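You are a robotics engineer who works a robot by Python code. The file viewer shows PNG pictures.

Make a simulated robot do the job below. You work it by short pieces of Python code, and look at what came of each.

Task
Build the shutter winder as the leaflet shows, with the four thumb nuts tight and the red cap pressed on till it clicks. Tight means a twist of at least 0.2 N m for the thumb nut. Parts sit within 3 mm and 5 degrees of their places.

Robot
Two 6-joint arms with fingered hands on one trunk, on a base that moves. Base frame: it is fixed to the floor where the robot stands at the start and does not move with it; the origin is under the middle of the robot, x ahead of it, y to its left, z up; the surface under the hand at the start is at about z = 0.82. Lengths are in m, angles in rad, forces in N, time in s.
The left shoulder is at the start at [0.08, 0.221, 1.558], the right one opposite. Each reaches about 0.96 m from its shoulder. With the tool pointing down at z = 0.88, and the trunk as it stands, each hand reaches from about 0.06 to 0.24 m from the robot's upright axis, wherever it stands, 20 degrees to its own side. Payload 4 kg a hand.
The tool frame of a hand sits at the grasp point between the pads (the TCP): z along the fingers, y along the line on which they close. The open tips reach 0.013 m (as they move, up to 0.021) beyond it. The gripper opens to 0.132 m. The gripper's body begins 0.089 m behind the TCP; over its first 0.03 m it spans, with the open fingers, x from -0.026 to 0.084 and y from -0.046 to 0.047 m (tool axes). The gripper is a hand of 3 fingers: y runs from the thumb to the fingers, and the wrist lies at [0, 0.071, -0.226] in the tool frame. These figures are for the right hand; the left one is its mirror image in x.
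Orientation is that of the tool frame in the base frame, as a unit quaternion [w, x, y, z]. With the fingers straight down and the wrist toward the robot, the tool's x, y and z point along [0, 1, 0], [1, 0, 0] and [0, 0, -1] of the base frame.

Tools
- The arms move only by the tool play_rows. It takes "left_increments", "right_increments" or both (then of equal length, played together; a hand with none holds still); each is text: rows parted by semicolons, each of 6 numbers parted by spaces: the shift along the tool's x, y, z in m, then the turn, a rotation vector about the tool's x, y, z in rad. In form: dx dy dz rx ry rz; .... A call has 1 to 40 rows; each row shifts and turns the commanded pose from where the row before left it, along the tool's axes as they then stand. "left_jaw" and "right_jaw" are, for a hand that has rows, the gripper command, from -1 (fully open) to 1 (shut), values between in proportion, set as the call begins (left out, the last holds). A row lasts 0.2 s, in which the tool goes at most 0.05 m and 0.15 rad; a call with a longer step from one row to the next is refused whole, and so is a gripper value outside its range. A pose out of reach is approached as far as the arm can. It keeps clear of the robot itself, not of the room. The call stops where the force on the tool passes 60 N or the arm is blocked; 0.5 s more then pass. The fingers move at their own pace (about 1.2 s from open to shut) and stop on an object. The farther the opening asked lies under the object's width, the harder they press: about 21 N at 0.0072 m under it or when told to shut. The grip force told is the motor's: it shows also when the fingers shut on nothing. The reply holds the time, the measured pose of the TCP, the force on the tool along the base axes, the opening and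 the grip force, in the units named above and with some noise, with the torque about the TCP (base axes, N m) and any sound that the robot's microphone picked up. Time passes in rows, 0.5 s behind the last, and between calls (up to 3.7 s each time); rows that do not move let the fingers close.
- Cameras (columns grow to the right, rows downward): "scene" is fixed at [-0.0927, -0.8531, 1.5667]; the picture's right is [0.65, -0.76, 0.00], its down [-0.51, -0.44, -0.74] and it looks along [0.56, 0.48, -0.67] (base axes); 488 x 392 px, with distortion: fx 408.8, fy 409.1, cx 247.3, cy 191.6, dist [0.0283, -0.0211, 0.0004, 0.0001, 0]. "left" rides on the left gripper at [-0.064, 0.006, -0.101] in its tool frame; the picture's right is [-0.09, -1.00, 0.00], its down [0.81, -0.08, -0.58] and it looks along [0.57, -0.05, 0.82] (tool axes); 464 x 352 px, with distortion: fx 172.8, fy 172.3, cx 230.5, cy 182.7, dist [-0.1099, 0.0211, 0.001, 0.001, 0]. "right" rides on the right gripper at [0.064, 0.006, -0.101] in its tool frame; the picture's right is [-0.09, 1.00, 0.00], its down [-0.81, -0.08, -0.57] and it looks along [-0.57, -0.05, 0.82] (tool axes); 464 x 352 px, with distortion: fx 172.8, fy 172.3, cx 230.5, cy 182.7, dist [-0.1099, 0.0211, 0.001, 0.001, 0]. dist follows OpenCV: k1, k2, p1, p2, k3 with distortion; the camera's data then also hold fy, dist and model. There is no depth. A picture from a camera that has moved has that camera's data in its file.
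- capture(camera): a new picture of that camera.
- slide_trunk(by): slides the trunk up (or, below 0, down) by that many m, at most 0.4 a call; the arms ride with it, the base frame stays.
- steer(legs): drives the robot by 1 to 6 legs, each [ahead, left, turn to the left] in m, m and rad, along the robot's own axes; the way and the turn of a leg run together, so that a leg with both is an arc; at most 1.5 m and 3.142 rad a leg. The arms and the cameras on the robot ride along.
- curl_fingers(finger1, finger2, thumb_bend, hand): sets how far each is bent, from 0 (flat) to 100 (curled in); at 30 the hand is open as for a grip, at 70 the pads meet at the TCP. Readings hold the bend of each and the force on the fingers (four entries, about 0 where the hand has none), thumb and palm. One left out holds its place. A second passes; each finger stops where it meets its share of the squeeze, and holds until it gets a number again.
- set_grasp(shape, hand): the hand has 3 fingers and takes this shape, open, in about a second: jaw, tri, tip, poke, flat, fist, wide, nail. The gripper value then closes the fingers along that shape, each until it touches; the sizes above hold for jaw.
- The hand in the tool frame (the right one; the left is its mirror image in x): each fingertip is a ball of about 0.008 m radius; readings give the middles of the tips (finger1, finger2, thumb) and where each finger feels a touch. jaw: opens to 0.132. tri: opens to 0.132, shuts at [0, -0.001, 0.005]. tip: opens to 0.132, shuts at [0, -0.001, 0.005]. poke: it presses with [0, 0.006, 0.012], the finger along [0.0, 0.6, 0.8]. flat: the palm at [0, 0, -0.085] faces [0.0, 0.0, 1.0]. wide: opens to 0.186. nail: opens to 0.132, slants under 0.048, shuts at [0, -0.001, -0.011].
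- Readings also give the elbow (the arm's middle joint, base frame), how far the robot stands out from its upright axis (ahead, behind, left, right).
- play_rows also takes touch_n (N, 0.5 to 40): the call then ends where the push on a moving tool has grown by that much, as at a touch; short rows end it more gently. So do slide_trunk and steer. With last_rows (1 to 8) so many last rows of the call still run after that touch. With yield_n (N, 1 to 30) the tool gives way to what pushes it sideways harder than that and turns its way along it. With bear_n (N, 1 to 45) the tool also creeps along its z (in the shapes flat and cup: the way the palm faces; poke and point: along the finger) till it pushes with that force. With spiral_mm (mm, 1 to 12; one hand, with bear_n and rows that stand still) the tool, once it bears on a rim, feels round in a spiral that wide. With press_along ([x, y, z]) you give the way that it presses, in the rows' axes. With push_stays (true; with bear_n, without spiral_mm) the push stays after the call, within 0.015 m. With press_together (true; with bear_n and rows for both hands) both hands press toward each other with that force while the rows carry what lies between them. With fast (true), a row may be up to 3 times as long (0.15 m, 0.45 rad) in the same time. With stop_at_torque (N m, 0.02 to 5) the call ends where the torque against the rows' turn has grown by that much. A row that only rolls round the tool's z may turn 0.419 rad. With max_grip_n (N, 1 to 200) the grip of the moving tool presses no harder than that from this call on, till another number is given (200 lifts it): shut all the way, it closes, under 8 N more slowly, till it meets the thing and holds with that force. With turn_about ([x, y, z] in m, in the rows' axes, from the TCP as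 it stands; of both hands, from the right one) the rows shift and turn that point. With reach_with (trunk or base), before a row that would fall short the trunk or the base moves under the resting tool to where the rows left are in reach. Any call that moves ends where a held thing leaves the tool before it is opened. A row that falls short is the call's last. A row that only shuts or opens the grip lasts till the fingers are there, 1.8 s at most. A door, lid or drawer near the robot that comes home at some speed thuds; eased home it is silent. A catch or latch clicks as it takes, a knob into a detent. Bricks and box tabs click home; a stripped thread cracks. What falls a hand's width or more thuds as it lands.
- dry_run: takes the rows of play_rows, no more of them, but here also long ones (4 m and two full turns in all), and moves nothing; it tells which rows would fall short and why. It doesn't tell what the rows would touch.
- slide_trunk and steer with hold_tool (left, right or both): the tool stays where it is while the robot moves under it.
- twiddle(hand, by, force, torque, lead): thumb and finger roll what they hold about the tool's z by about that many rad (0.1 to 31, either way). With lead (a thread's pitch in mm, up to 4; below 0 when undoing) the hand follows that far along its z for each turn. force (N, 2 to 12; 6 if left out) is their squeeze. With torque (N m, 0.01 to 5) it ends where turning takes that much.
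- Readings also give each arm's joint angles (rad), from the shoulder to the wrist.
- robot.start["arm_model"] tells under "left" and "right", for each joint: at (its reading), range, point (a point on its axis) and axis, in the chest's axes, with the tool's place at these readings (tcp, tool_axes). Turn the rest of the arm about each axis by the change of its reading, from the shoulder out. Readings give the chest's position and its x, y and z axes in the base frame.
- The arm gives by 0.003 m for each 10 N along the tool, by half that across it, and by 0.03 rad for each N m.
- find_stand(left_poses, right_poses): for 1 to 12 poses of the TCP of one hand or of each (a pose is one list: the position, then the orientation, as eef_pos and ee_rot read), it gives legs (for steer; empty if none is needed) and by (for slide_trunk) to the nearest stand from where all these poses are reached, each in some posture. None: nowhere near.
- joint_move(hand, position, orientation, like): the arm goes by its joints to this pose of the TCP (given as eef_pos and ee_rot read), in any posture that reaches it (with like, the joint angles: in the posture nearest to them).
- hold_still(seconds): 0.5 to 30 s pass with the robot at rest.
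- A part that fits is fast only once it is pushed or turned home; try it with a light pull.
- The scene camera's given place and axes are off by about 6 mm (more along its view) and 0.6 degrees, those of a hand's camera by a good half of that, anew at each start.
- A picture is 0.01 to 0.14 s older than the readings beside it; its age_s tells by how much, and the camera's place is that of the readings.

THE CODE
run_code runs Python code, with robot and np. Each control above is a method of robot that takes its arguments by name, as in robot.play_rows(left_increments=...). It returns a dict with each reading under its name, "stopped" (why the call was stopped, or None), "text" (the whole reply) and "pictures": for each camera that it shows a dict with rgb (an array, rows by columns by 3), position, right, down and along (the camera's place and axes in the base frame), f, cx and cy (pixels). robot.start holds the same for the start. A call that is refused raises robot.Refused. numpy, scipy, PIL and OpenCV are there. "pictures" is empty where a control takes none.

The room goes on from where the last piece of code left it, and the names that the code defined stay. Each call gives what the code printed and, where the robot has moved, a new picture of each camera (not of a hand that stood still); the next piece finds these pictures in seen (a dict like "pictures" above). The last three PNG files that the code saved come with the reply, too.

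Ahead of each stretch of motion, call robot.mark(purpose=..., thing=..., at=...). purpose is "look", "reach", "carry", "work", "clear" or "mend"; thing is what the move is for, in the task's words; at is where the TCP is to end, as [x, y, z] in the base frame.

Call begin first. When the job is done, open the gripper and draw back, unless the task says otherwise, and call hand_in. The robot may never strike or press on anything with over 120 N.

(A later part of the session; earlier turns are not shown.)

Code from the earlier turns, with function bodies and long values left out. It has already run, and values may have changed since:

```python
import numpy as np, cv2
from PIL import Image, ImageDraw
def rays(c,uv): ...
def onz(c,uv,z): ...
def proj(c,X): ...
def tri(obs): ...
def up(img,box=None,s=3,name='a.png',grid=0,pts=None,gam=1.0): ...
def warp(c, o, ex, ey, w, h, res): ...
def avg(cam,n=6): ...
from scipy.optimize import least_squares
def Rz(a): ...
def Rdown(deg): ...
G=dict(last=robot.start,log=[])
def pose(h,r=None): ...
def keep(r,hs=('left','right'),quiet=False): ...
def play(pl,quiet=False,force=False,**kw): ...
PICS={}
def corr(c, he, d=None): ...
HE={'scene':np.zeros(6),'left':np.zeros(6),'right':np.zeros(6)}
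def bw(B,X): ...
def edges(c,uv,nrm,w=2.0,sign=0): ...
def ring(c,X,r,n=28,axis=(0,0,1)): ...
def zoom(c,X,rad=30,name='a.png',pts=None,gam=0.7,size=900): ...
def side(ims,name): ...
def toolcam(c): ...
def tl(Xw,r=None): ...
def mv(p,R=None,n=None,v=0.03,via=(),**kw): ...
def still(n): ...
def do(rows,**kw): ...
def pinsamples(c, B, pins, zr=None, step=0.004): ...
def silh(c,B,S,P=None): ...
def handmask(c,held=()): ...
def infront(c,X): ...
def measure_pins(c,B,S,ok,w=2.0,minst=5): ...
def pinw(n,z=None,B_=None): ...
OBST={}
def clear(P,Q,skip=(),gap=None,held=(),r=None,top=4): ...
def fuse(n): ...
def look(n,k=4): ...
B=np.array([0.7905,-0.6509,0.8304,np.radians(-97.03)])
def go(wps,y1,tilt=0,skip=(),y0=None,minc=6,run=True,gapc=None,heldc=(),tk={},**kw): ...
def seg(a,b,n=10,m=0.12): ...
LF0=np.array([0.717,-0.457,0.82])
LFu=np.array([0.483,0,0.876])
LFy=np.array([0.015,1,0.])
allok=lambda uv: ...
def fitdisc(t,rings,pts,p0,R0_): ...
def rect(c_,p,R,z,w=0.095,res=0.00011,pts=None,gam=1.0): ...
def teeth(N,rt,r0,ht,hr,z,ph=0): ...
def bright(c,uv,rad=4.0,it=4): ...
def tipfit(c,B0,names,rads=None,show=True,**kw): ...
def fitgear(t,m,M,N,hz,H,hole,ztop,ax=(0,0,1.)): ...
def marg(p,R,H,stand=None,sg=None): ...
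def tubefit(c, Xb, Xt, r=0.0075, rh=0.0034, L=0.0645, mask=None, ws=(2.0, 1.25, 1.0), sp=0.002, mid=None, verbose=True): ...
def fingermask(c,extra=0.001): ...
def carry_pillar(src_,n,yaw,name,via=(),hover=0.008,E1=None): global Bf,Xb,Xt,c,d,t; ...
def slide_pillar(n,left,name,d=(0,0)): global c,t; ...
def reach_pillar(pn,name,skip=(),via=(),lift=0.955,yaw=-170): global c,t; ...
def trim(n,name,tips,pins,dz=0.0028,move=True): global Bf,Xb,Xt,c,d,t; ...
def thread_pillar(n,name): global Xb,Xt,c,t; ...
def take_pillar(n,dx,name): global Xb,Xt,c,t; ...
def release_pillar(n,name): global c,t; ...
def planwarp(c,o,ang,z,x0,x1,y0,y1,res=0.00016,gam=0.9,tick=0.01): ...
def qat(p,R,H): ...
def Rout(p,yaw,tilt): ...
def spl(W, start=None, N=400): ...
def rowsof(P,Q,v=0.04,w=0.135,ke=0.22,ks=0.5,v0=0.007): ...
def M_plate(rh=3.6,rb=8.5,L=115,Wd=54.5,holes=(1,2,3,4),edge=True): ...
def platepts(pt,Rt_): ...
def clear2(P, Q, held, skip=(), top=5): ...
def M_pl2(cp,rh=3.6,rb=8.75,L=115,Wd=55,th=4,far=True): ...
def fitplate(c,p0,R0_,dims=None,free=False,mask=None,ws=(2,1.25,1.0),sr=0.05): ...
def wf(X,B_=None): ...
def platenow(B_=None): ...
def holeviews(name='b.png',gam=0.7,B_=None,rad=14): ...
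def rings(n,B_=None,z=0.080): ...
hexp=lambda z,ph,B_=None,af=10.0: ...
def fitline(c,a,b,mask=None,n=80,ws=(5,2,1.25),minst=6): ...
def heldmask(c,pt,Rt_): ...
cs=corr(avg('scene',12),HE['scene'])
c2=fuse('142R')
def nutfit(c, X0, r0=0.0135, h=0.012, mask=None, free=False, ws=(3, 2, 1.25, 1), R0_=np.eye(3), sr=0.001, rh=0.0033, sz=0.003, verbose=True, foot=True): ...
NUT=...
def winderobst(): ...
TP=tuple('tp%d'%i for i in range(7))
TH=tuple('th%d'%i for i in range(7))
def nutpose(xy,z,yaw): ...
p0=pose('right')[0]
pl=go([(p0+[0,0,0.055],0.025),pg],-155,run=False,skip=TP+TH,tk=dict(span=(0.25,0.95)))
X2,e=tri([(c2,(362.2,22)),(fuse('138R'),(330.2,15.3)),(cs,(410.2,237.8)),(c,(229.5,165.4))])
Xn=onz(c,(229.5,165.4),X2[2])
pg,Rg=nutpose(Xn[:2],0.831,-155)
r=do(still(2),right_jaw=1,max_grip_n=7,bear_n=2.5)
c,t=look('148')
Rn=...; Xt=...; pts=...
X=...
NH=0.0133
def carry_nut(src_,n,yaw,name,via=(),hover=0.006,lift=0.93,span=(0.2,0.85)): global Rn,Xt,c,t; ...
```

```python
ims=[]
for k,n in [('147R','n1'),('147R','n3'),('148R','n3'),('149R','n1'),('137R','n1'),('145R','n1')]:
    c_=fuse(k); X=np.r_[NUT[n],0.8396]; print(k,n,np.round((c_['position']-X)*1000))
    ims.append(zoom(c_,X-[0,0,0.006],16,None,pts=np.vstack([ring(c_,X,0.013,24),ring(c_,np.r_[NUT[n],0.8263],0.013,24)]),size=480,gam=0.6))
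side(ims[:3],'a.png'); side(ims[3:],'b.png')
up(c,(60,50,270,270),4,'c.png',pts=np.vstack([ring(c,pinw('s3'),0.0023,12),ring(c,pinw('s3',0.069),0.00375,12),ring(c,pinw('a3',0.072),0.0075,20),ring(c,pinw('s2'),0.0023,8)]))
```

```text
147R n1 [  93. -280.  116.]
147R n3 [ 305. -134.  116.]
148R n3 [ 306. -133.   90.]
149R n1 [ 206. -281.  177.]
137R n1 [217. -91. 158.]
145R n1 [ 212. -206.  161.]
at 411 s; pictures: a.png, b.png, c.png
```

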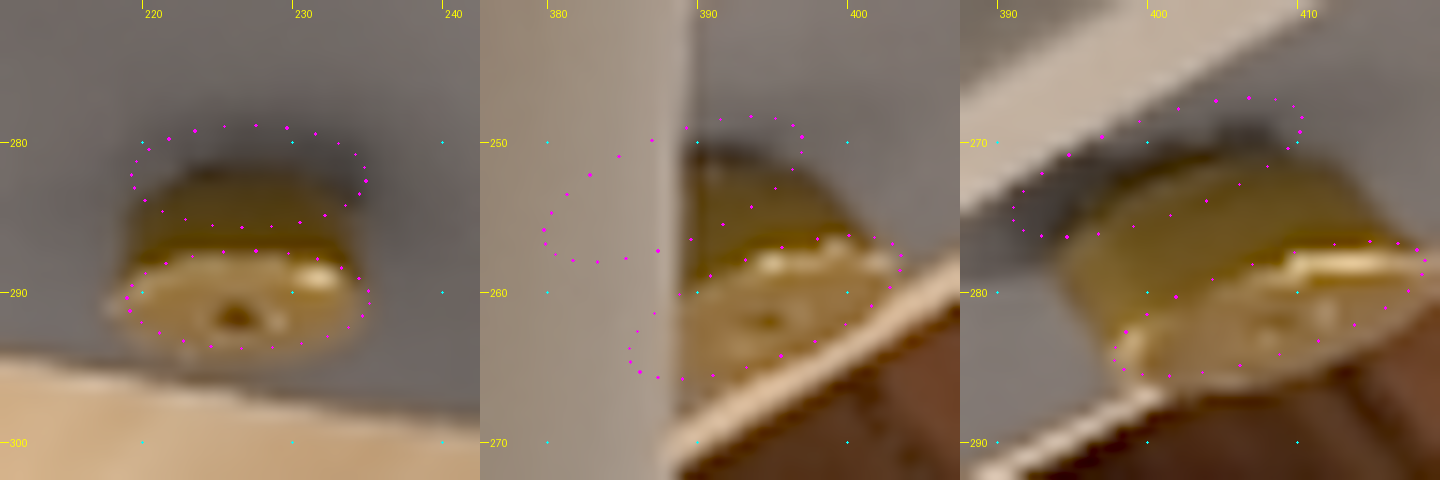

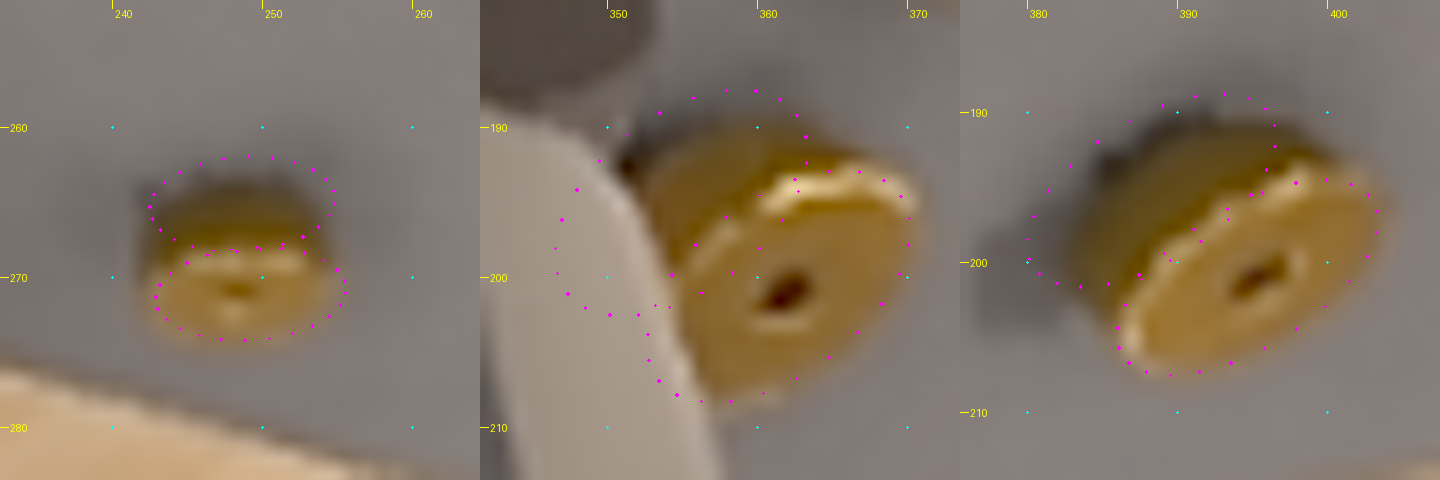

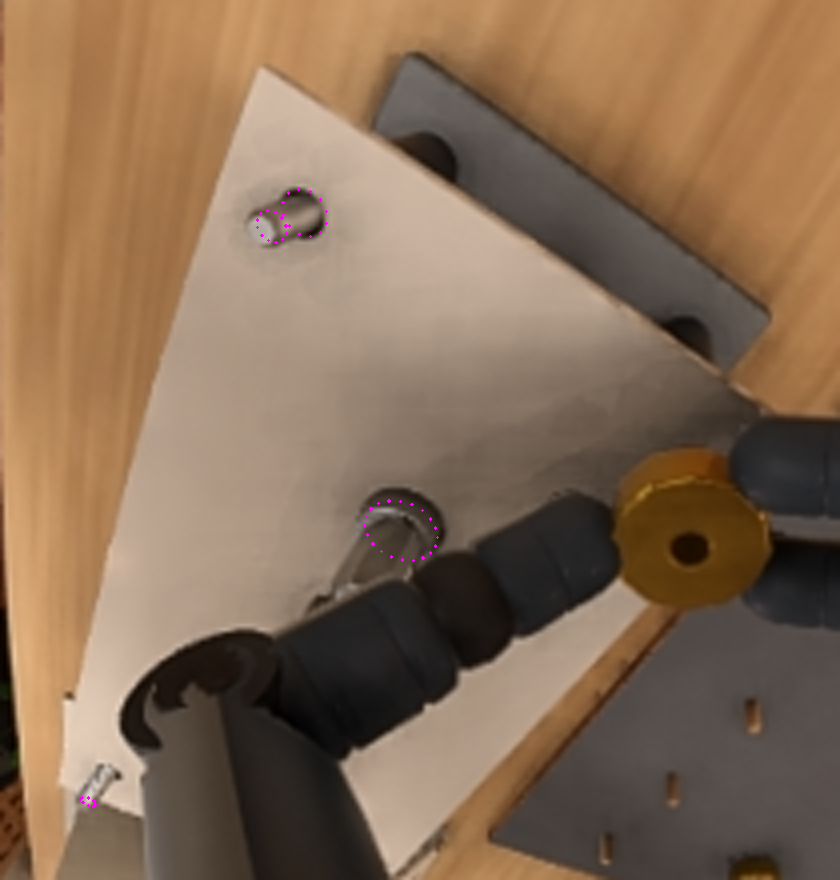

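```python
print(PLATE)
def M_top(cp,L=114.5,Wd=54.05,z=69.2,th=3.2):
    # outline of the top plate as seen from cp (winder frame, mm): the lower edge where a side faces the camera
    M=[]
    for a,b,out in [((-L,Wd),(L,Wd),cp[1]>Wd),((-L,-Wd),(L,-Wd),cp[1]<-Wd),((L,-Wd),(L,Wd),cp[0]>L),((-L,-Wd),(-L,Wd),cp[0]<-L)]:
        M+=seg(a+(z,),b+(z,),60 if a[1]==b[1] else 30,0.02)
    return M
def fitwinder(c,tips=(),pins=(),held=(),B0=None,ws=(3,2,1.25),show=True,edge=True):
    # shift of the whole winder (x,y,z) and the top plate's own small shift; yaw is trusted
    B0=np.array(B if B0 is None else B0); ok0=handmask(c,held); cp=wf(c['position'],B0); M=M_top(cp); X=np.array([m[0] for m in M]); D=np.array([m[1] for m in M])@Rz(B0[3]).T
    P={}
    for n in tips:
        if isinstance(tips,dict): P[n]=np.array(tips[n],float)
        else: Xp=pinw(n,B_=B0); P[n]=bright(c,proj(c,Xp),0.0028*c['f']/np.linalg.norm(Xp-c['position'])+0.5)
    x=np.zeros(6); Bx=lambda x:B0+x[:4]; zr={n:(0.071,0.0785) for n in pins}
    for w in ws:
        g=lambda x:bw(Bx(x),X+np.r_[TPO+x[4:6],0]); W=g(x); uv=proj(c,W); tg=proj(c,W+0.0005*D)-uv; nr=np.c_[tg[:,1],-tg[:,0]]; nr/=np.linalg.norm(nr,axis=1,keepdims=True)
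        e,st=edges(c,uv,nr,w); ok=(st>6)&infront(c,W)&ok0(uv)&edge
        S=[]
        if pins: S,es,ns=measure_pins(c,Bx(x),pinsamples(c,Bx(x),pins,zr,0.001),ok0,min(w,2))
        def f(x):
            d=((proj(c,g(x)[ok])-e[ok])*nr[ok]).sum(1)/1.0
            d2=((proj(c,silh(c,Bx(x),S))-es)*ns).sum(1)/0.6 if len(S) else np.zeros(0)
            d=np.r_[d,d2]
            return np.r_[np.sign(d)*np.sqrt(np.log1p(d*d)),np.ravel([(proj(c,pinw(n,B_=Bx(x)))-P[n])/0.3 for n in P]),x[:3]/[0.002,0.002,0.001],x[3]/0.001,x[4:]/0.0004]
        s=least_squares(f,x,x_scale=0.001); x=s.x
    sd=np.sqrt(np.diag(np.linalg.inv(s.jac.T@s.jac))); Bf=Bx(x)
    print('  winder d (its frame)',wf(Bf[:3]),'yaw',np.degrees(x[3]).round(2),'plate',np.round((TPO+x[4:])*1000,2),'sd',np.round(sd[:3]*1000,2),'n',ok.sum(),len(S),{n:np.round(proj(c,pinw(n,B_=Bf))-P[n],1).tolist() for n in P})
    return Bf,np.vstack([proj(c,g(x)[ok])]+[ring(c,pinw(n,B_=Bf),0.0023,10) for n in ['s1','s2','s3','s4']]+([proj(c,silh(c,Bf,S))] if len(S) else []))
TPO=np.array([0.0003,-0.0003])
side([zoom(c,pinw('s3',0.075),16,None,size=640),zoom(c,pinw('s2',0.075),10,None,size=640)],'a.png')
Bf,pts=fitwinder(c,{'s3':(125.2,106.6)},['s3'],held=[(Xt,Xt+[0,0,0.012],0.016)]); up(c,(60,50,270,270),4,'c.png',pts=pts)
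```

```text
Traceback (most recent call last):
  File "code238", line 1, in <module>
    print(PLATE)
          ^^^^^
NameError: name 'PLATE' is not defined
at 411 s; pictures: none, as the robot has not moved
```

```python
def M_top(cp,L=114.5,Wd=54.05,z=69.2,th=3.2):
    M=[]
    for a,b in [((-L,Wd),(L,Wd)),((-L,-Wd),(L,-Wd)),((L,-Wd),(L,Wd)),((-L,-Wd),(-L,Wd))]:
        M+=seg(a+(z,),b+(z,),60 if a[1]==b[1] else 30,0.02)
    return M
def fitwinder(c,tips=(),pins=(),held=(),B0=None,ws=(3,2,1.25),show=True,edge=True):
    # shift of the whole winder (x,y,z) and the top plate's own small shift; yaw is trusted
    B0=np.array(B if B0 is None else B0); ok0=handmask(c,held); cp=wf(c['position'],B0); M=M_top(cp); X=np.array([m[0] for m in M]); D=np.array([m[1] for m in M])@Rz(B0[3]).T
    P={}
    for n in tips:
        if isinstance(tips,dict): P[n]=np.array(tips[n],float)
        else: Xp=pinw(n,B_=B0); P[n]=bright(c,proj(c,Xp),0.0028*c['f']/np.linalg.norm(Xp-c['position'])+0.5)
    x=np.zeros(6); Bx=lambda x:B0+x[:4]; zr={n:(0.071,0.0785) for n in pins}
    for w in ws:
        g=lambda x:bw(Bx(x),X+np.r_[TPO+x[4:6],0]); W=g(x); uv=proj(c,W); tg=proj(c,W+0.0005*D)-uv; nr=np.c_[tg[:,1],-tg[:,0]]; nr/=np.linalg.norm(nr,axis=1,keepdims=True)
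        e,st=edges(c,uv,nr,w); ok=(st>6)&infront(c,W)&ok0(uv)&edge
        S=[]
        if pins: S,es,ns=measure_pins(c,Bx(x),pinsamples(c,Bx(x),pins,zr,0.001),ok0,min(w,2))
        def f(x):
            d=((proj(c,g(x)[ok])-e[ok])*nr[ok]).sum(1)/1.0
            d2=((proj(c,silh(c,Bx(x),S))-es)*ns).sum(1)/0.6 if len(S) else np.zeros(0)
            d=np.r_[d,d2]
            return np.r_[np.sign(d)*np.sqrt(np.log1p(d*d)),np.ravel([(proj(c,pinw(n,B_=Bx(x)))-P[n])/0.3 for n in P]),x[:3]/[0.002,0.002,0.001],x[3]/0.001,x[4:]/0.0004]
        s=least_squares(f,x,x_scale=0.001); x=s.x
    sd=np.sqrt(np.diag(np.linalg.inv(s.jac.T@s.jac))); Bf=Bx(x)
    print('  winder d (its frame)',wf(Bf[:3]),'yaw',np.degrees(x[3]).round(2),'plate',np.round((TPO+x[4:])*1000,2),'sd',np.round(sd[:3]*1000,2),'n',ok.sum(),len(S),{n:np.round(proj(c,pinw(n,B_=Bf))-P[n],1).tolist() for n in P})
    return Bf,np.vstack([proj(c,g(x)[ok])]+[ring(c,pinw(n,B_=Bf),0.0023,10) for n in ['s1','s2','s3','s4']]+([proj(c,silh(c,Bf,S))] if len(S) else []))
TPO=np.array([0.0003,-0.0003])
side([zoom(c,pinw('s3',0.075),16,None,size=640),zoom(c,pinw('s2',0.075),10,None,size=640)],'a.png')
Bf,pts=fitwinder(c,{'s3':(125.2,106.6)},['s3'],held=[(Xt,Xt+[0,0,0.012],0.016)]); up(c,(60,50,270,270),4,'c.png',pts=pts)
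```

```text
winder d (its frame) [-1.27  1.11 -0.22] yaw 0.0 plate [-0.42 -0.85] sd [0.18 0.17 0.23] n 117 15 {'s3': [0.1, 0.3]}
at 411 s; pictures: a.png, c.png
```

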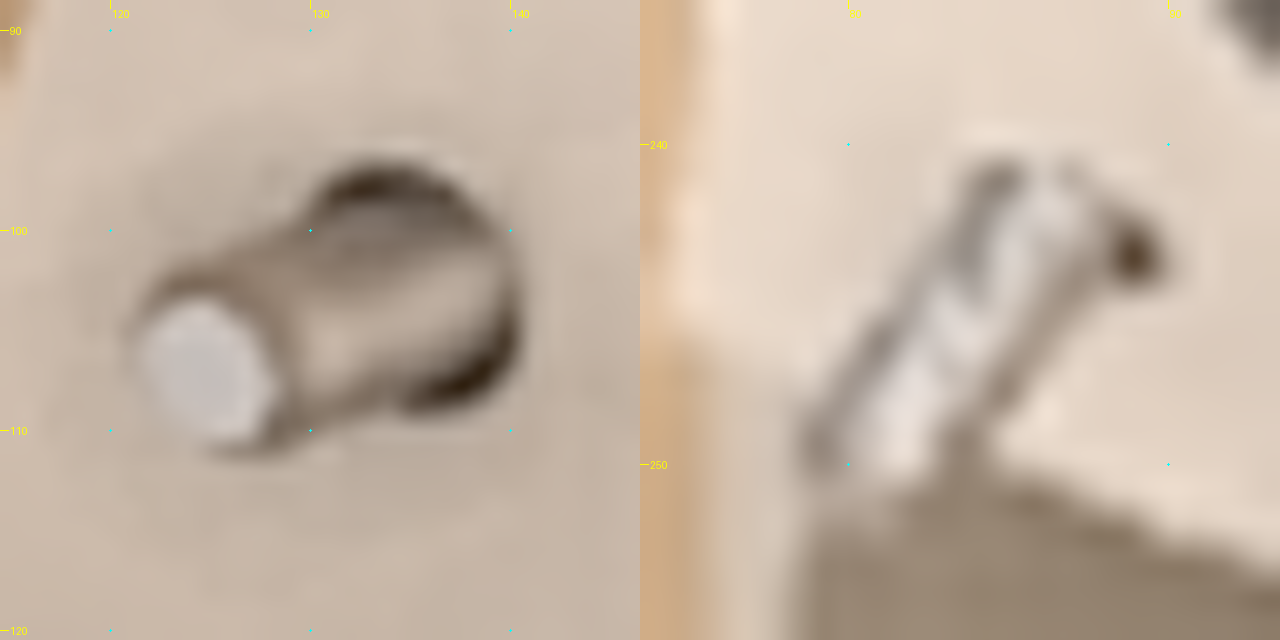

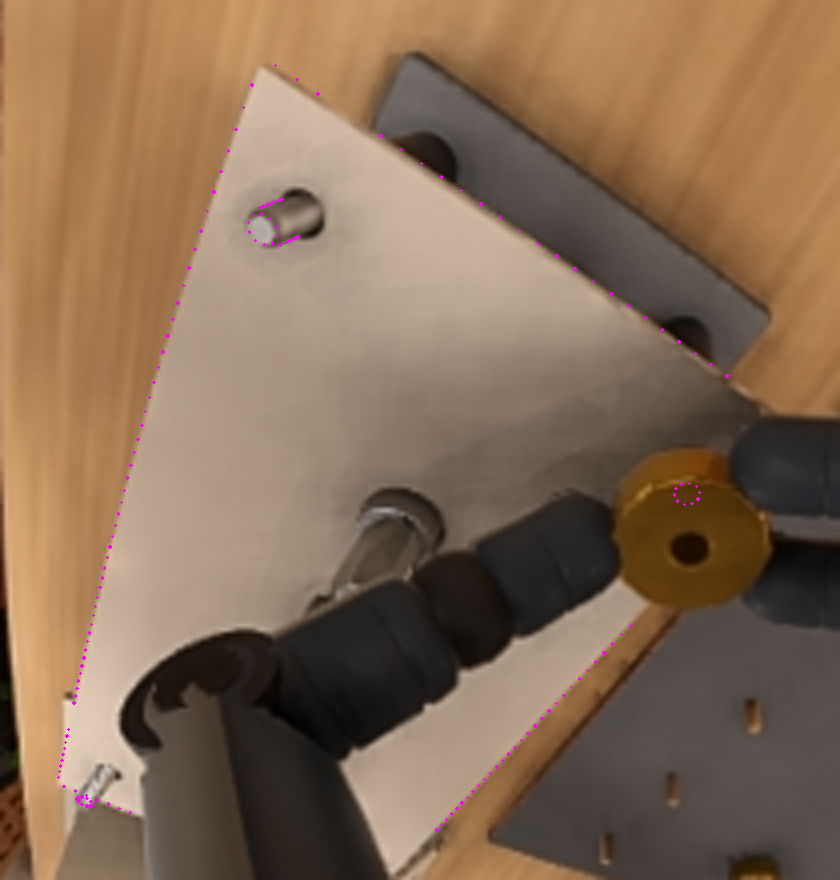

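```python
print(tl(pinw('s4',B_=Bf))*1000, tl(pinw('s4'))*1000)
for r0,z in [(0.013,-0.0150),(0.01325,-0.0135)]:
    a,Rn,_=nutfit(t,np.array([0,0.001,z]),r0=r0,h=0.009,R0_=np.diag([1,-1,-1.]),sr=0.05,mask=fingermask(c,-0.002),foot=False,ws=(2,1.25,1),sz=0.0003)
t8=toolcam(fuse('148R')); a,Rn,_=nutfit(t8,np.array([0,0.001,-0.015]),r0=0.013,h=0.009,R0_=np.diag([1,-1,-1.]),sr=0.05,mask=fingermask(fuse('148R'),-0.002),foot=False,ws=(2,1.25,1),sz=0.003)
for z in (-0.0133,-0.014,-0.015):
    d=rays(t,(231.8,186.8))[0]; print(z,(t['position']+d*(z-t['position'][2])/d[2])*1000)
print(t['position'])
```

```text
[-1.3007  0.5095  3.7367] [-1.1105  2.1867  3.5192]
  nut top [ -0.3   1.1 -14.8] r,h [13.  9.] axis [-4.2  0.5] n 55 med 0.76
  nut top [ -1.5   1.  -13.2] r,h [13.25  9.  ] axis [-4.2  0.1] n 59 med 0.75
  nut top [ -1.2   1.  -13.7] r,h [13.  9.] axis [1.7 2. ] n 62 med 0.71
-0.0133 [ -1.2712   0.6889 -13.3   ]
-0.014 [ -0.7571   0.7251 -14.    ]
-0.015 [ -0.0226   0.7769 -15.    ]
[ 0.0647  0.0053 -0.1031]
at 411 s; pictures: none, as the robot has not moved
```

```python
z0=pose('right')[0][2]
r=do('-0.001 -0.0002 0.001 0 0 0; 0 0 0.0015 0 0 0; 0 0 0.0015 0 0 0; 0 0 0.0015 0 0 0; 0 0 0.002 0 0 0; 0 0 0.002 0 0 0; 0 0 0.002 0 0 0',touch_n=2); print(r['right_fingertips'],r.get('right_touch'),'down',(z0-r['right_eef_pos'][2])*1000)
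c,t=look('150',6)
Xt,Rn,pts=nutfit(t,np.array([-0.0008,0.001,-0.014]),r0=0.0131,h=0.009,R0_=np.diag([1,-1,-1.]),sr=0.05,mask=fingermask(c,-0.002),foot=False,ws=(3,2,1.25,1),sz=0.002)
Bf,pts2=fitwinder(c,['s3'],['s3'],held=[(Xt,Xt+[0,0,0.012],0.016)],B0=Bf); print(tl(pinw('s4',B_=Bf))*1000)
zoom(t,Xt+[0,0,0.012],45,'a.png',pts=pts,gam=0.8)
```

```text
t 412.8 stopped: None
  right [ 0.739  -0.7393  0.9032] yaw -144.9 z [ 0. -0. -1.] F [-0.1, -0.5, -1.3] T [0.03, 0.01, 0.0] gap 0.0182 grip 6.9 ff [3.5, 2.5, 0.1, 0.0, 5.3, 0.0]
  > right joints allow a turn about the tool's z of: [1.047, -1.396]
[[0.0118, 0.0159, -0.0108], [-0.0119, 0.0155, -0.0111], [-0.0002, -0.0183, -0.012]] [[0.0066, 0.0122, -0.0105], [-0.0074, 0.0104, -0.011], [0.0, -0.0124, -0.0125]] down 10.721246109251625
  nut top [ -2.1   0.8 -12.2] r,h [13.1  9. ] axis [-3.2 -0.4] n 54 med 0.67
  winder d (its frame) [-1.42  0.29 -0.29] yaw 0.01 plate [-0.05 -1.04] sd [0.17 0.16 0.2 ] n 118 16 {'s3': [0.0, -0.1]}
[-0.0695 -0.2322 -7.2459]
at 413 s; pictures: scene, right, a.png
```

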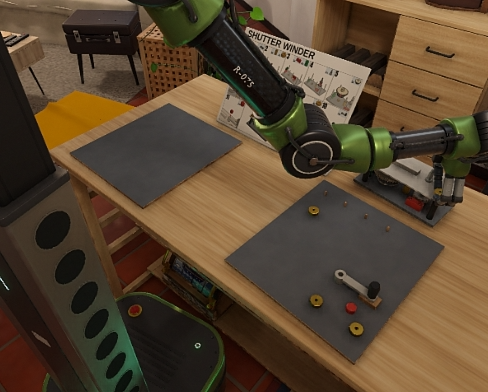

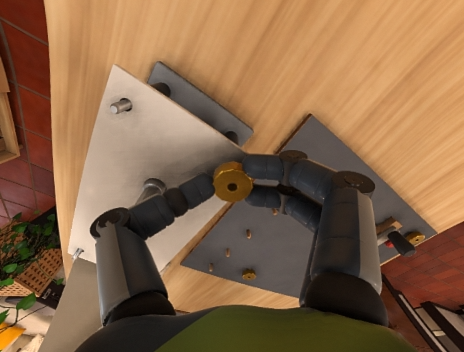

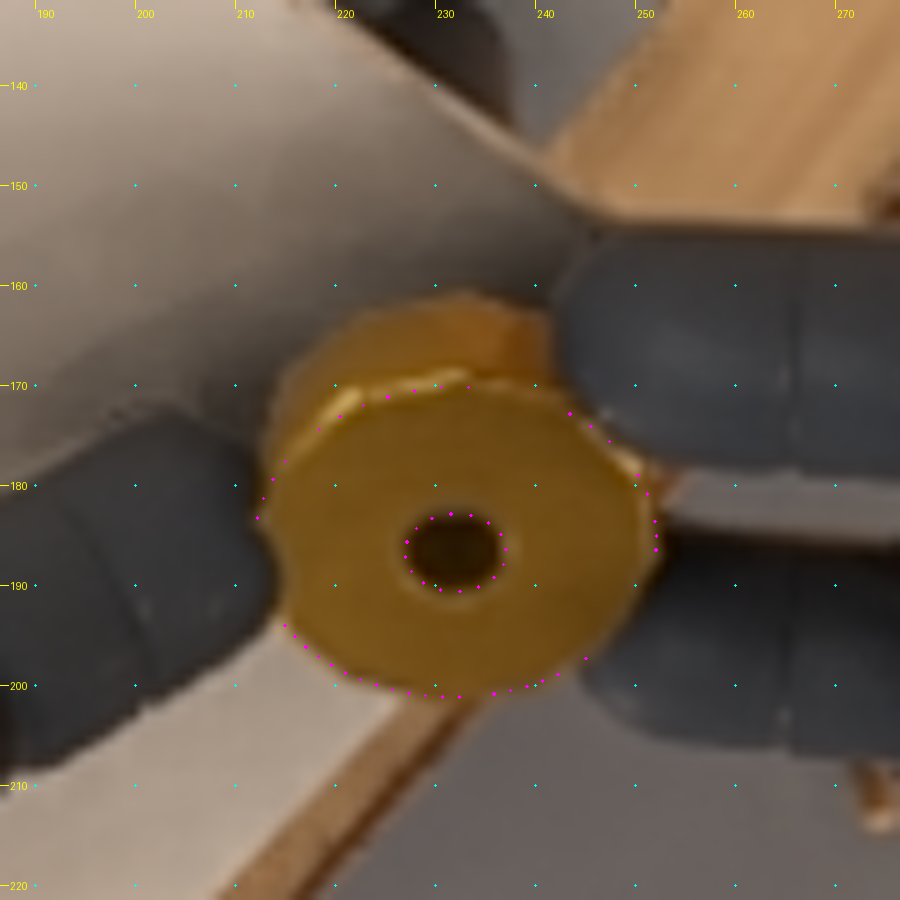

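```python
cs=corr(avg('scene',12),HE['scene'])
X=np.array([0.6394,-0.7326,0.826])
side([zoom(cs,X,20,None,size=600,gam=0.6),zoom(cs,pinw('s4',0.075),20,None,size=600,gam=0.6,pts=np.vstack([ring(cs,pinw('s4',0.069),0.013,16)]))],'a.png')
side([zoom(c,X,25,None,size=600,pts=ring(c,X,0.013)),zoom(fuse('149R'),X,25,None,size=600,pts=ring(fuse('149R'),X,0.013))],'b.png')
c1=corr(PICS['1R'],HE['right'])
im=warp(c1,LF0+0.19*LFu+0.175*LFy/np.linalg.norm(LFy),-LFy/np.linalg.norm(LFy),-LFu,0.17,0.095,0.00012); Image.fromarray(im).save('c.png')
```

```text
at 413 s; pictures: a.png, b.png, c.png
```

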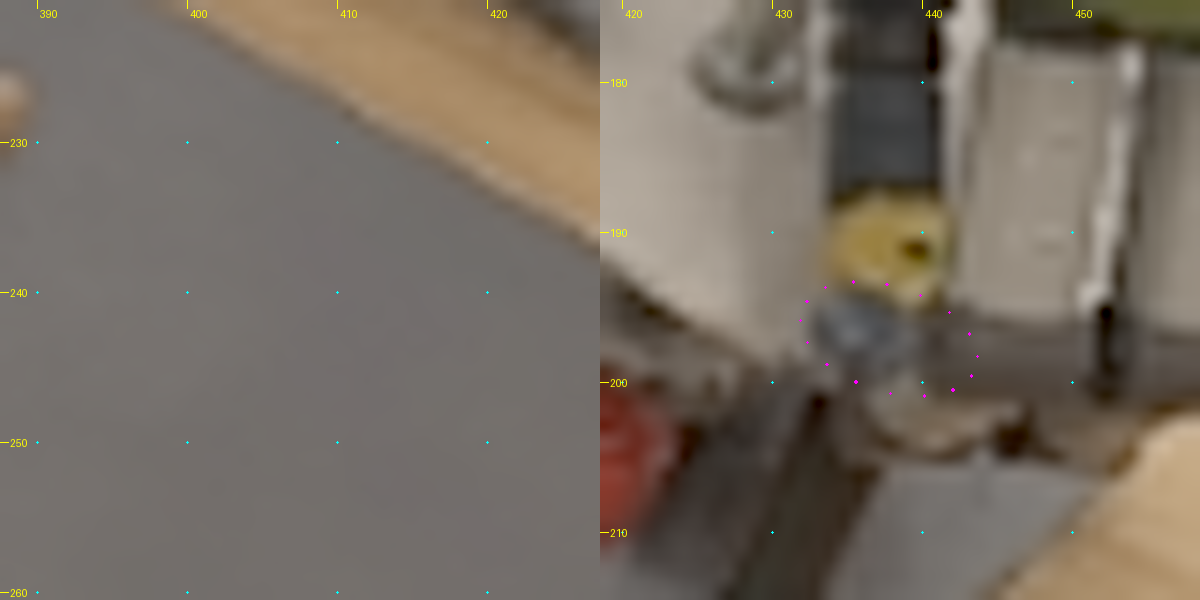

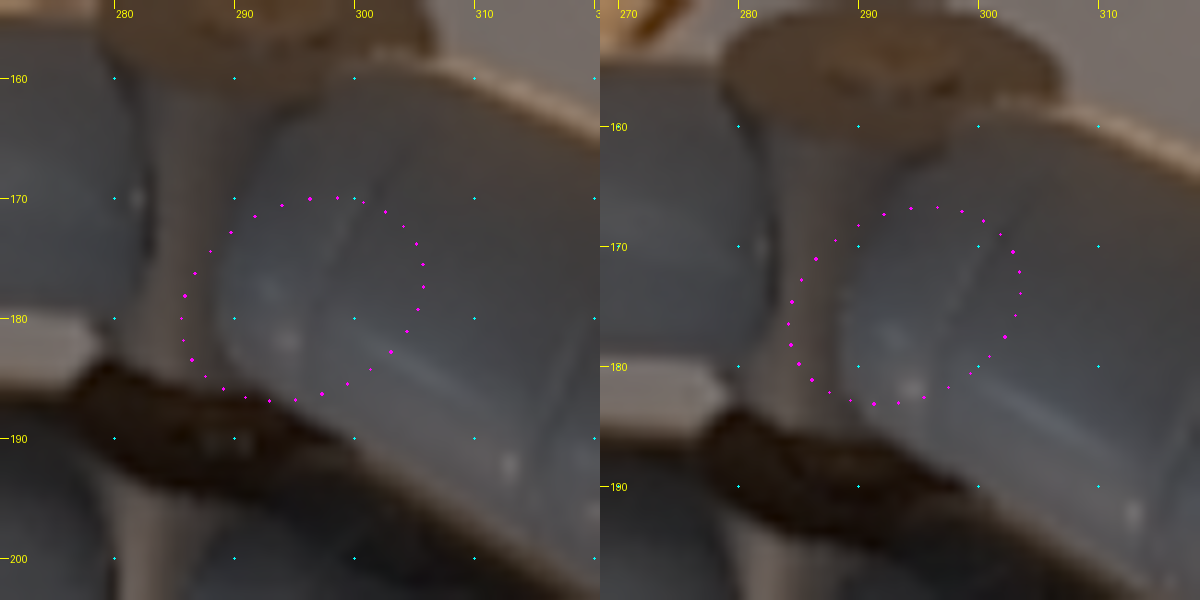

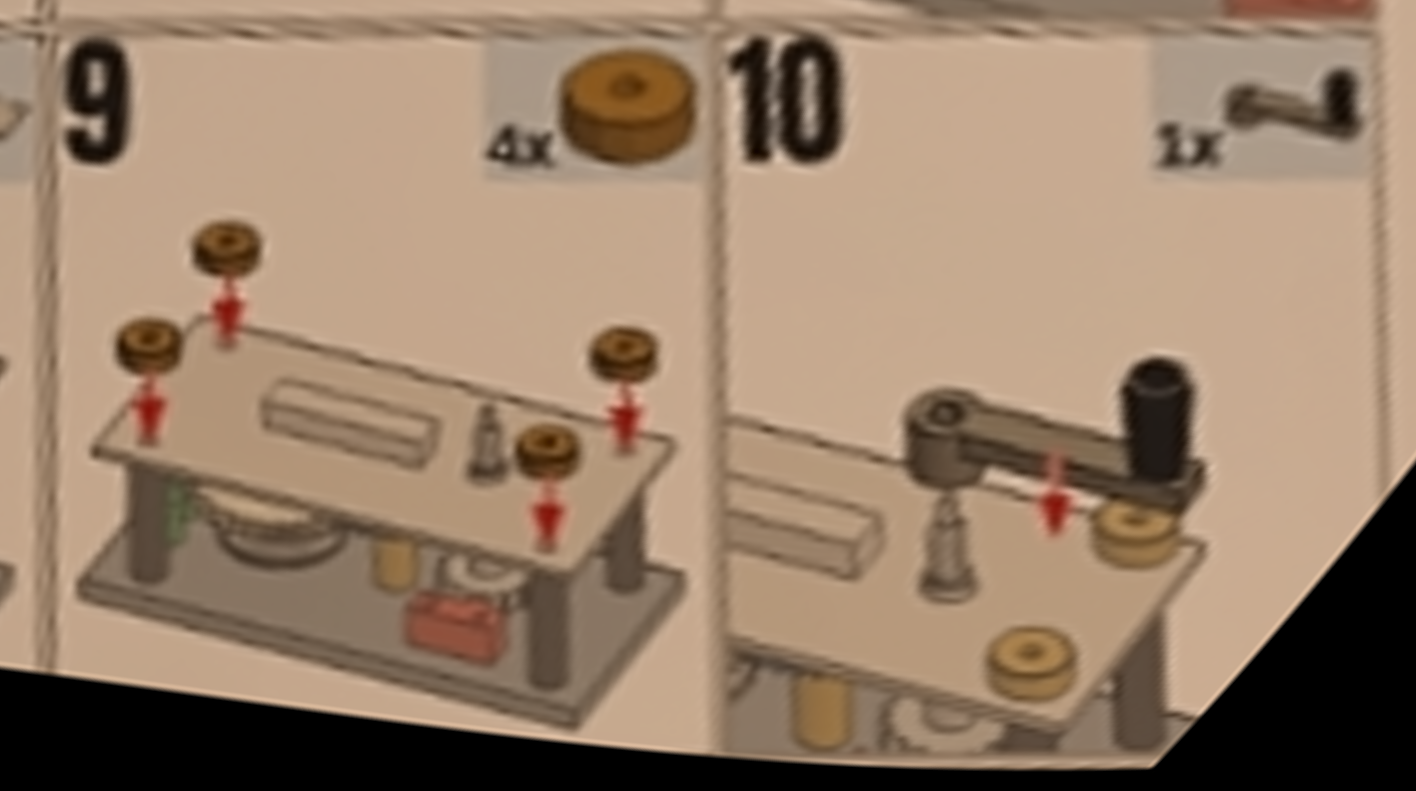

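```python
robot.mark(purpose='work',thing='thumb nut',at=[float(x) for x in pinw('s4',0.069)])
z0=pose('right')[0][2]
r=do(still(3),bear_n=2.5); print(r['right_fingertips'],r.get('right_touch'),'down',(z0-r['right_eef_pos'][2])*1000)
c,t=look('151',6)
Xt,Rn,pts=nutfit(t,np.array([-0.0008,0.001,-0.014]),r0=0.0131,h=0.009,R0_=np.diag([1,-1,-1.]),sr=0.05,mask=fingermask(c,-0.002),foot=False,ws=(3,2,1.25,1),sz=0.002)
Bf,pts2=fitwinder(c,['s3'],['s3'],held=[(Xt,Xt+[0,0,0.012],0.016)],B0=Bf); print(tl(pinw('s4',B_=Bf))*1000)
zoom(t,Xt+[0,0,0.012],45,'a.png',pts=pts,gam=0.8)
```

```text
t 413.9 stopped: None
  right [ 0.7396 -0.7388  0.9011] yaw -144.9 z [ 0.0018 -0.0009 -1.    ] F [-1.6, -1.5, 4.0] T [0.0, 0.01, -0.02] gap 0.0183 grip 7.0 ff [5.0, 3.7, 0.1, 0.1, 5.4, 0.0]
  > right joints allow a turn about the tool's z of: [1.047, -1.222]
[[0.0118, 0.0159, -0.0108], [-0.0122, 0.0162, -0.012], [0.0001, -0.0177, -0.013]] [[0.0067, 0.0119, -0.0104], [-0.0072, 0.0103, -0.012], [0.0012, -0.0114, -0.0127]] down 1.7655480375494692
  nut top [ -1.7   1.  -13.1] r,h [13.1  9. ] axis [-0.6 -0.8] n 56 med 0.61
  winder d (its frame) [-1.36  0.42 -0.09] yaw 0.03 plate [-0.05 -1.06] sd [0.17 0.16 0.2 ] n 120 16 {'s3': [0.1, -0.0]}
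[-0.4169  0.0094 -9.0707]
at 414 s; pictures: scene, a.png
```

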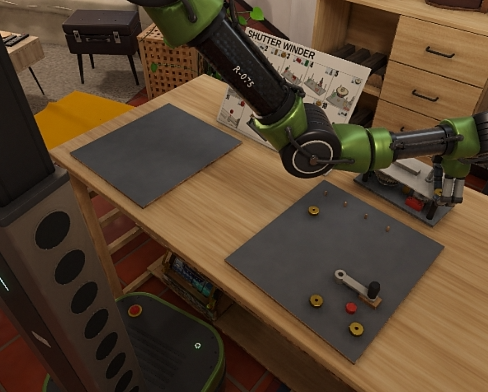

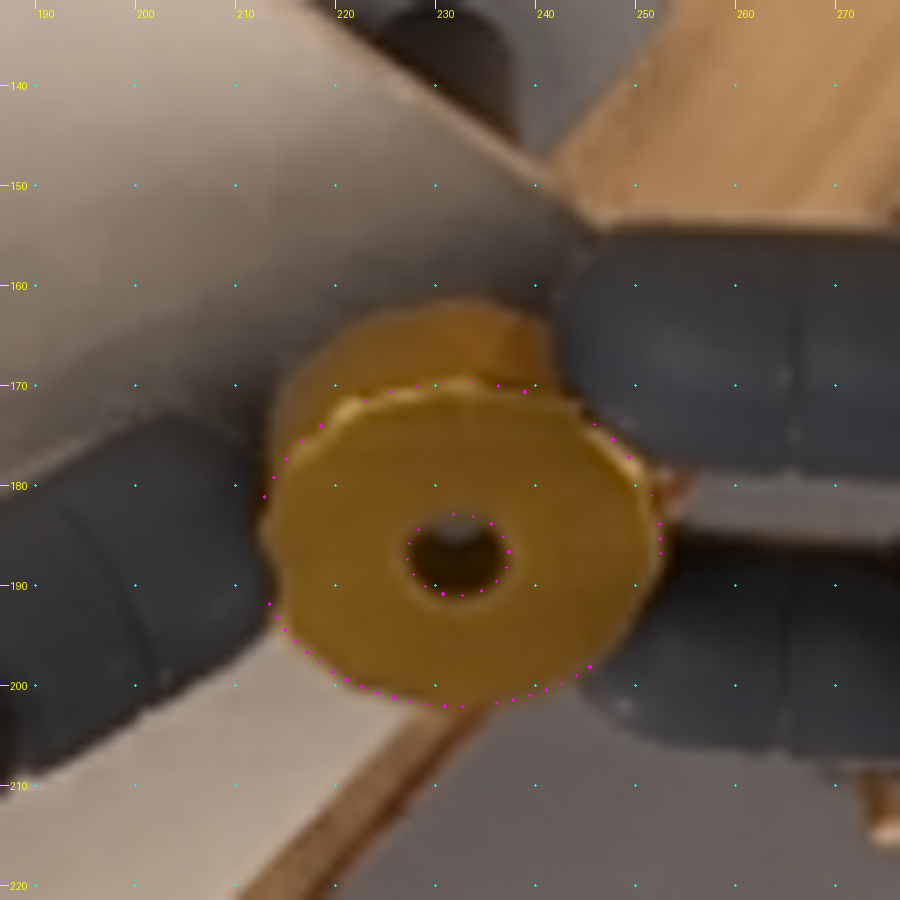

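```python
r=keep(robot.twiddle(hand='right',by=6.28,force=6,torque=0.3,lead=1.0),('right',)); print(r['text'])
c,t=look('152',6)
Xt,Rn,pts=nutfit(t,np.array([-0.0008,0.001,-0.014]),r0=0.0131,h=0.009,R0_=np.diag([1,-1,-1.]),sr=0.05,mask=fingermask(c,-0.002),foot=False,ws=(4,3,2,1.25,1),sz=0.002)
Bf,pts2=fitwinder(c,['s3'],['s3'],held=[(Xt,Xt+[0,0,0.012],0.016)],B0=Bf); print(tl(pinw('s4',B_=Bf))*1000)
zoom(t,Xt+[0,0,0.012],45,'a.png',pts=pts,gam=0.8)
```

```text
t 465.0 stopped: None
  right [ 0.7392 -0.7405  0.9004] yaw -144.7 z [ 0.0017 -0.0099 -0.9999] F [-0.2, 0.6, 0.5] T [0.01, -0.01, 0.0] gap 0.027 grip 0.1 ff [0.0, 0.0, 0.0, 0.0, 0.1, 0.0]
  > fingers rolled: 6.283
  > strokes: 7
t: 465.0
left_eef_pos: [0.0513, 0.5308, 0.981]
left_ee_rot: [-0.002, 0.813, 0.582, 0.0]
left_ft_force: [0.1, 1.3, -0.5]
left_mean force: [0.04, -0.04, -0.05]
left_torque: [0.03, 0.01, 0.01]
left_finger_gap: 0.1317
left_finger_force: 0.0
left_shape: jaw
left_bend: [30.0, 30.0, 30.0]
left_finger forces: [0.1, 0.1, 0.1, 0.0, 0.1, 0.0]
left_fingertips: [[-0.0121, 0.0735, 0.0043], [0.0119, 0.0742, 0.0045], [-0.0002, -0.0748, 0.0043]]
left_joint angles: [1.489, 0.314, 0.0, 1.669, -0.621, -1.623, -2.162]
left_elbow: [0.1592, 0.182, 1.1046]
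right_eef_pos: [0.7392, -0.7405, 0.9004]
right_ee_rot: [0.004, 0.888, -0.459, 0.003]
right_ft_force: [-0.2, 0.6, 0.5]
right_mean force: [0.57, -0.05, -0.1]
right_torque: [0.01, -0.01, 0.0]
right_finger_gap: 0.027
right_finger_force: 0.1
right_shape: nail
right_bend: [67.0, 67.0, 48.0]
right_finger forces: [0.0, 0.0, 0.0, 0.0, 0.1, 0.0]
right_fingertips: [[0.0128, 0.021, -0.0111], [-0.0126, 0.0221, -0.0097], [-0.0003, -0.023, -0.0129]]
right_joint angles: [0.932, 0.52, 0.0, 1.114, 0.677, -1.471, 1.775]
right_elbow: [0.4236, -0.5519, 1.1435]
trunk travel left (down, up): [-0.702, 0.138]
robot x, y, heading: [0.1384, -0.2003, 0.204]
stands out: [0.557, 0.29, 0.787, 0.734]
chest position: [0.1403, -0.2006, 1.4508]
chest axes: [[0.9804, 0.197, -0.0014], [-0.197, 0.9804, 0.0], [0.0013, 0.0003, 1.0]]
fingers rolled: 6.283
strokes: 7
  nut top [ -1.2   0.  -14.1] r,h [13.1  9. ] axis [-3.8  0.5] n 71 med 0.87
  winder d (its frame) [-1.22  0.79 -0.02] yaw 0.0 plate [-0.42 -1.2 ] sd [0.17 0.16 0.2 ] n 121 16 {'s3': [0.0, 0.0]}
[ -0.2928  -1.2662 -10.0261]
at 465 s; pictures: scene, right, a.png
```

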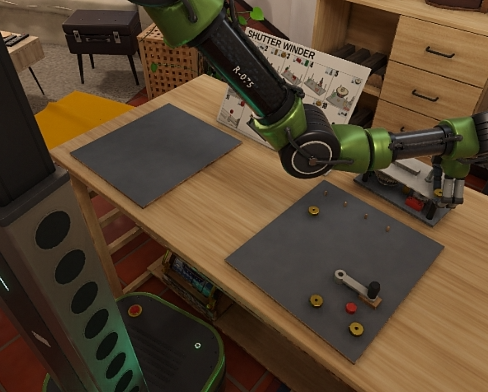

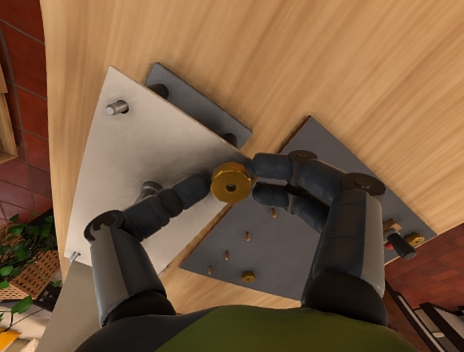

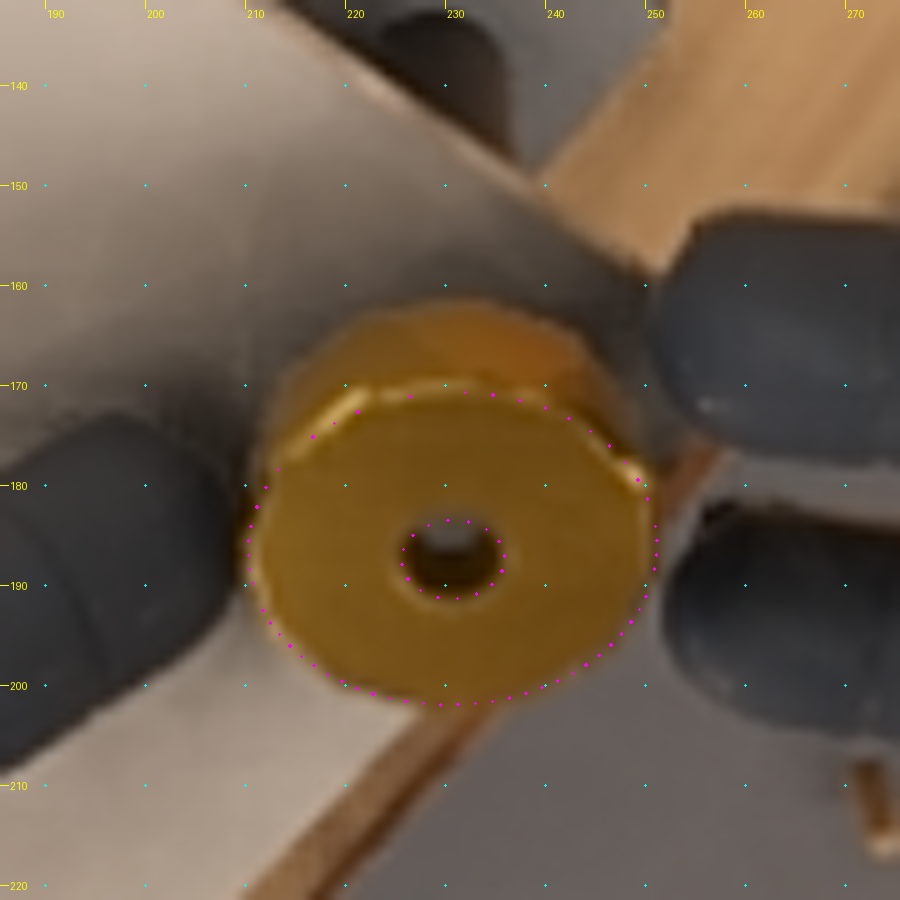

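```python
r=keep(robot.twiddle(hand='right',by=15,force=6,torque=0.3,lead=1.0),('right',)); print(r['right_fingertips'],r.get('right_touch'),r['right_joint angles'])
c,t=look('153',6)
Xt,Rn,pts=nutfit(t,np.array([-0.0008,0.001,-0.014]),r0=0.0131,h=0.009,R0_=np.diag([1,-1,-1.]),sr=0.05,mask=fingermask(c,-0.002),foot=False,ws=(4,3,2,1.25,1),sz=0.002)
Bf,pts2=fitwinder(c,['s3'],['s3'],held=[(Xt,Xt+[0,0,0.012],0.016)],B0=Bf); print(tl(pinw('s4',B_=Bf))*1000)
zoom(t,Xt+[0,0,0.012],45,'a.png',pts=pts,gam=0.8)
```

```text
Traceback (most recent call last):
  File "code245", line 1, in <module>
    r=keep(robot.twiddle(hand='right',by=15,force=6,torque=0.3,lead=1.0),('right',)); print(r['right_fingertips'],r.get('right_touch'),r['right_joint angles'])
           ~~~~~~~~~~~~~^^^^^^^^^^^^^^^^^^^^^^^^^^^^^^^^^^^^^^^^^^^^^^^^
Refused: the controller broke the call off; the robot may have moved
at 529 s; pictures: scene, right
```

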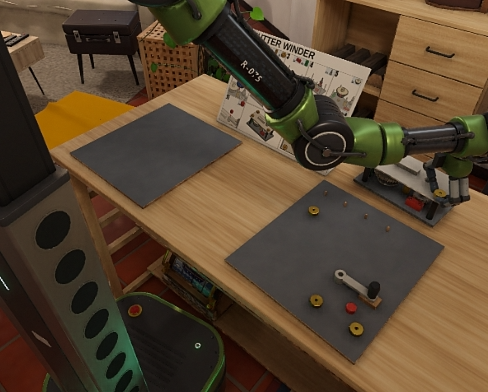

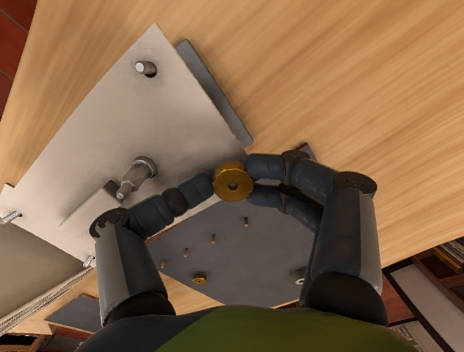

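```python
r=robot.capture(camera='right'); print(r['text'])
keep(r,('right',))
c,t=look('153',6)
Xt,Rn,pts=nutfit(t,np.array([-0.0008,0.001,-0.014]),r0=0.0131,h=0.009,R0_=np.diag([1,-1,-1.]),sr=0.05,mask=fingermask(c,-0.002),foot=False,ws=(4,3,2,1.25,1),sz=0.002)
Bf,pts2=fitwinder(c,['s3'],['s3'],held=[(Xt,Xt+[0,0,0.012],0.016)],B0=Bf); print(tl(pinw('s4',B_=Bf))*1000)
zoom(t,Xt+[0,0,0.012],45,'a.png',pts=pts,gam=0.8); up(c,None,2,'b.png',pts=pts2)
```

```text
taken
t None stopped: None
Traceback (most recent call last):
  File "code246", line 2, in <module>
    keep(r,('right',))
    ~~~~^^^^^^^^^^^^^^
KeyError: 'right_eef_pos'
at 529 s; pictures: none, as the robot has not moved
```

```python
G['log'].pop()
r=keep(robot.hold_still(seconds=0.5),('right',)); print(r['text'])
c,t=look('153',6)
Xt,Rn,pts=nutfit(t,np.array([-0.0008,0.001,-0.014]),r0=0.0131,h=0.009,R0_=np.diag([1,-1,-1.]),sr=0.05,mask=fingermask(c,-0.002),foot=False,ws=(4,3,2,1.25,1),sz=0.002)
Bf,pts2=fitwinder(c,['s3'],['s3'],held=[(Xt,Xt+[0,0,0.012],0.016)],B0=Bf); print(tl(pinw('s4',B_=Bf))*1000)
zoom(t,Xt+[0,0,0.012],45,'a.png',pts=pts,gam=0.8); up(c,None,2,'b.png',pts=pts2)
```

```text
t 529.7 stopped: None
  right [ 0.7391 -0.7392  0.9018] yaw -125.0 z [ 0.0117 -0.0226 -0.9997] F [0.8, 0.4, -0.6] T [-0.01, 0.05, 0.02] gap 0.0191 grip 7.1 ff [2.6, 2.0, 0.0, 0.0, 5.8, 0.0]
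t: 529.7
left_eef_pos: [0.0514, 0.5307, 0.9811]
left_ee_rot: [-0.002, 0.813, 0.582, 0.0]
left_ft_force: [-0.7, -0.4, 0.4]
left_mean force: [-0.36, 0.4, -0.2]
left_torque: [0.03, 0.03, 0.0]
left_finger_gap: 0.1317
left_finger_force: 0.1
left_shape: jaw
left_bend: [30.0, 30.0, 30.0]
left_finger forces: [0.0, 0.1, 0.0, 0.1, 0.0, 0.0]
left_fingertips: [[-0.0121, 0.0735, 0.0043], [0.0119, 0.0742, 0.0045], [-0.0002, -0.0748, 0.0043]]
left_joint angles: [1.489, 0.314, 0.0, 1.67, -0.621, -1.623, -2.164]
left_elbow: [0.1592, 0.182, 1.1046]
right_eef_pos: [0.7391, -0.7392, 0.9018]
right_ee_rot: [0.009, 0.954, -0.301, 0.009]
right_ft_force: [0.8, 0.4, -0.6]
right_mean force: [1.24, 0.56, 0.1]
right_torque: [-0.01, 0.05, 0.02]
right_finger_gap: 0.0191
right_finger_force: 7.1
right_shape: nail
right_bend: [70.0, 71.0, 48.0]
right_finger forces: [2.6, 2.0, 0.0, 0.0, 5.8, 0.0]
right_fingertips: [[0.0119, 0.0172, -0.0109], [-0.0114, 0.0169, -0.0114], [-0.0011, -0.0191, -0.0114]]
right_touch: [[0.009, 0.011, -0.011], [-0.0088, 0.0108, -0.0109], [0.0011, -0.0116, -0.0117]]
right_joint angles: [0.93, 0.59, 0.0, 0.998, 0.686, -1.642, 1.473]
right_elbow: [0.4374, -0.5628, 1.1581]
trunk travel left (down, up): [-0.702, 0.138]
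robot x, y, heading: [0.1384, -0.2003, 0.204]
stands out: [0.545, 0.29, 0.787, 0.753]
chest position: [0.1408, -0.2006, 1.4508]
chest axes: [[0.9804, 0.197, -0.0017], [-0.197, 0.9804, 0.0001], [0.0017, 0.0002, 1.0]]
  nut top [ -2.    1.1 -11.9] r,h [13.1  9. ] axis [-1.7  0.1] n 65 med 0.73
  winder d (its frame) [-1.11  0.41  0.77] yaw -0.02 plate [-0.82 -1.31] sd [0.14 0.12 0.18] n 102 16 {'s3': [-0.1, 0.2]}
[  0.0801   0.4945 -10.3067]
at 530 s; pictures: scene, a.png, b.png
```

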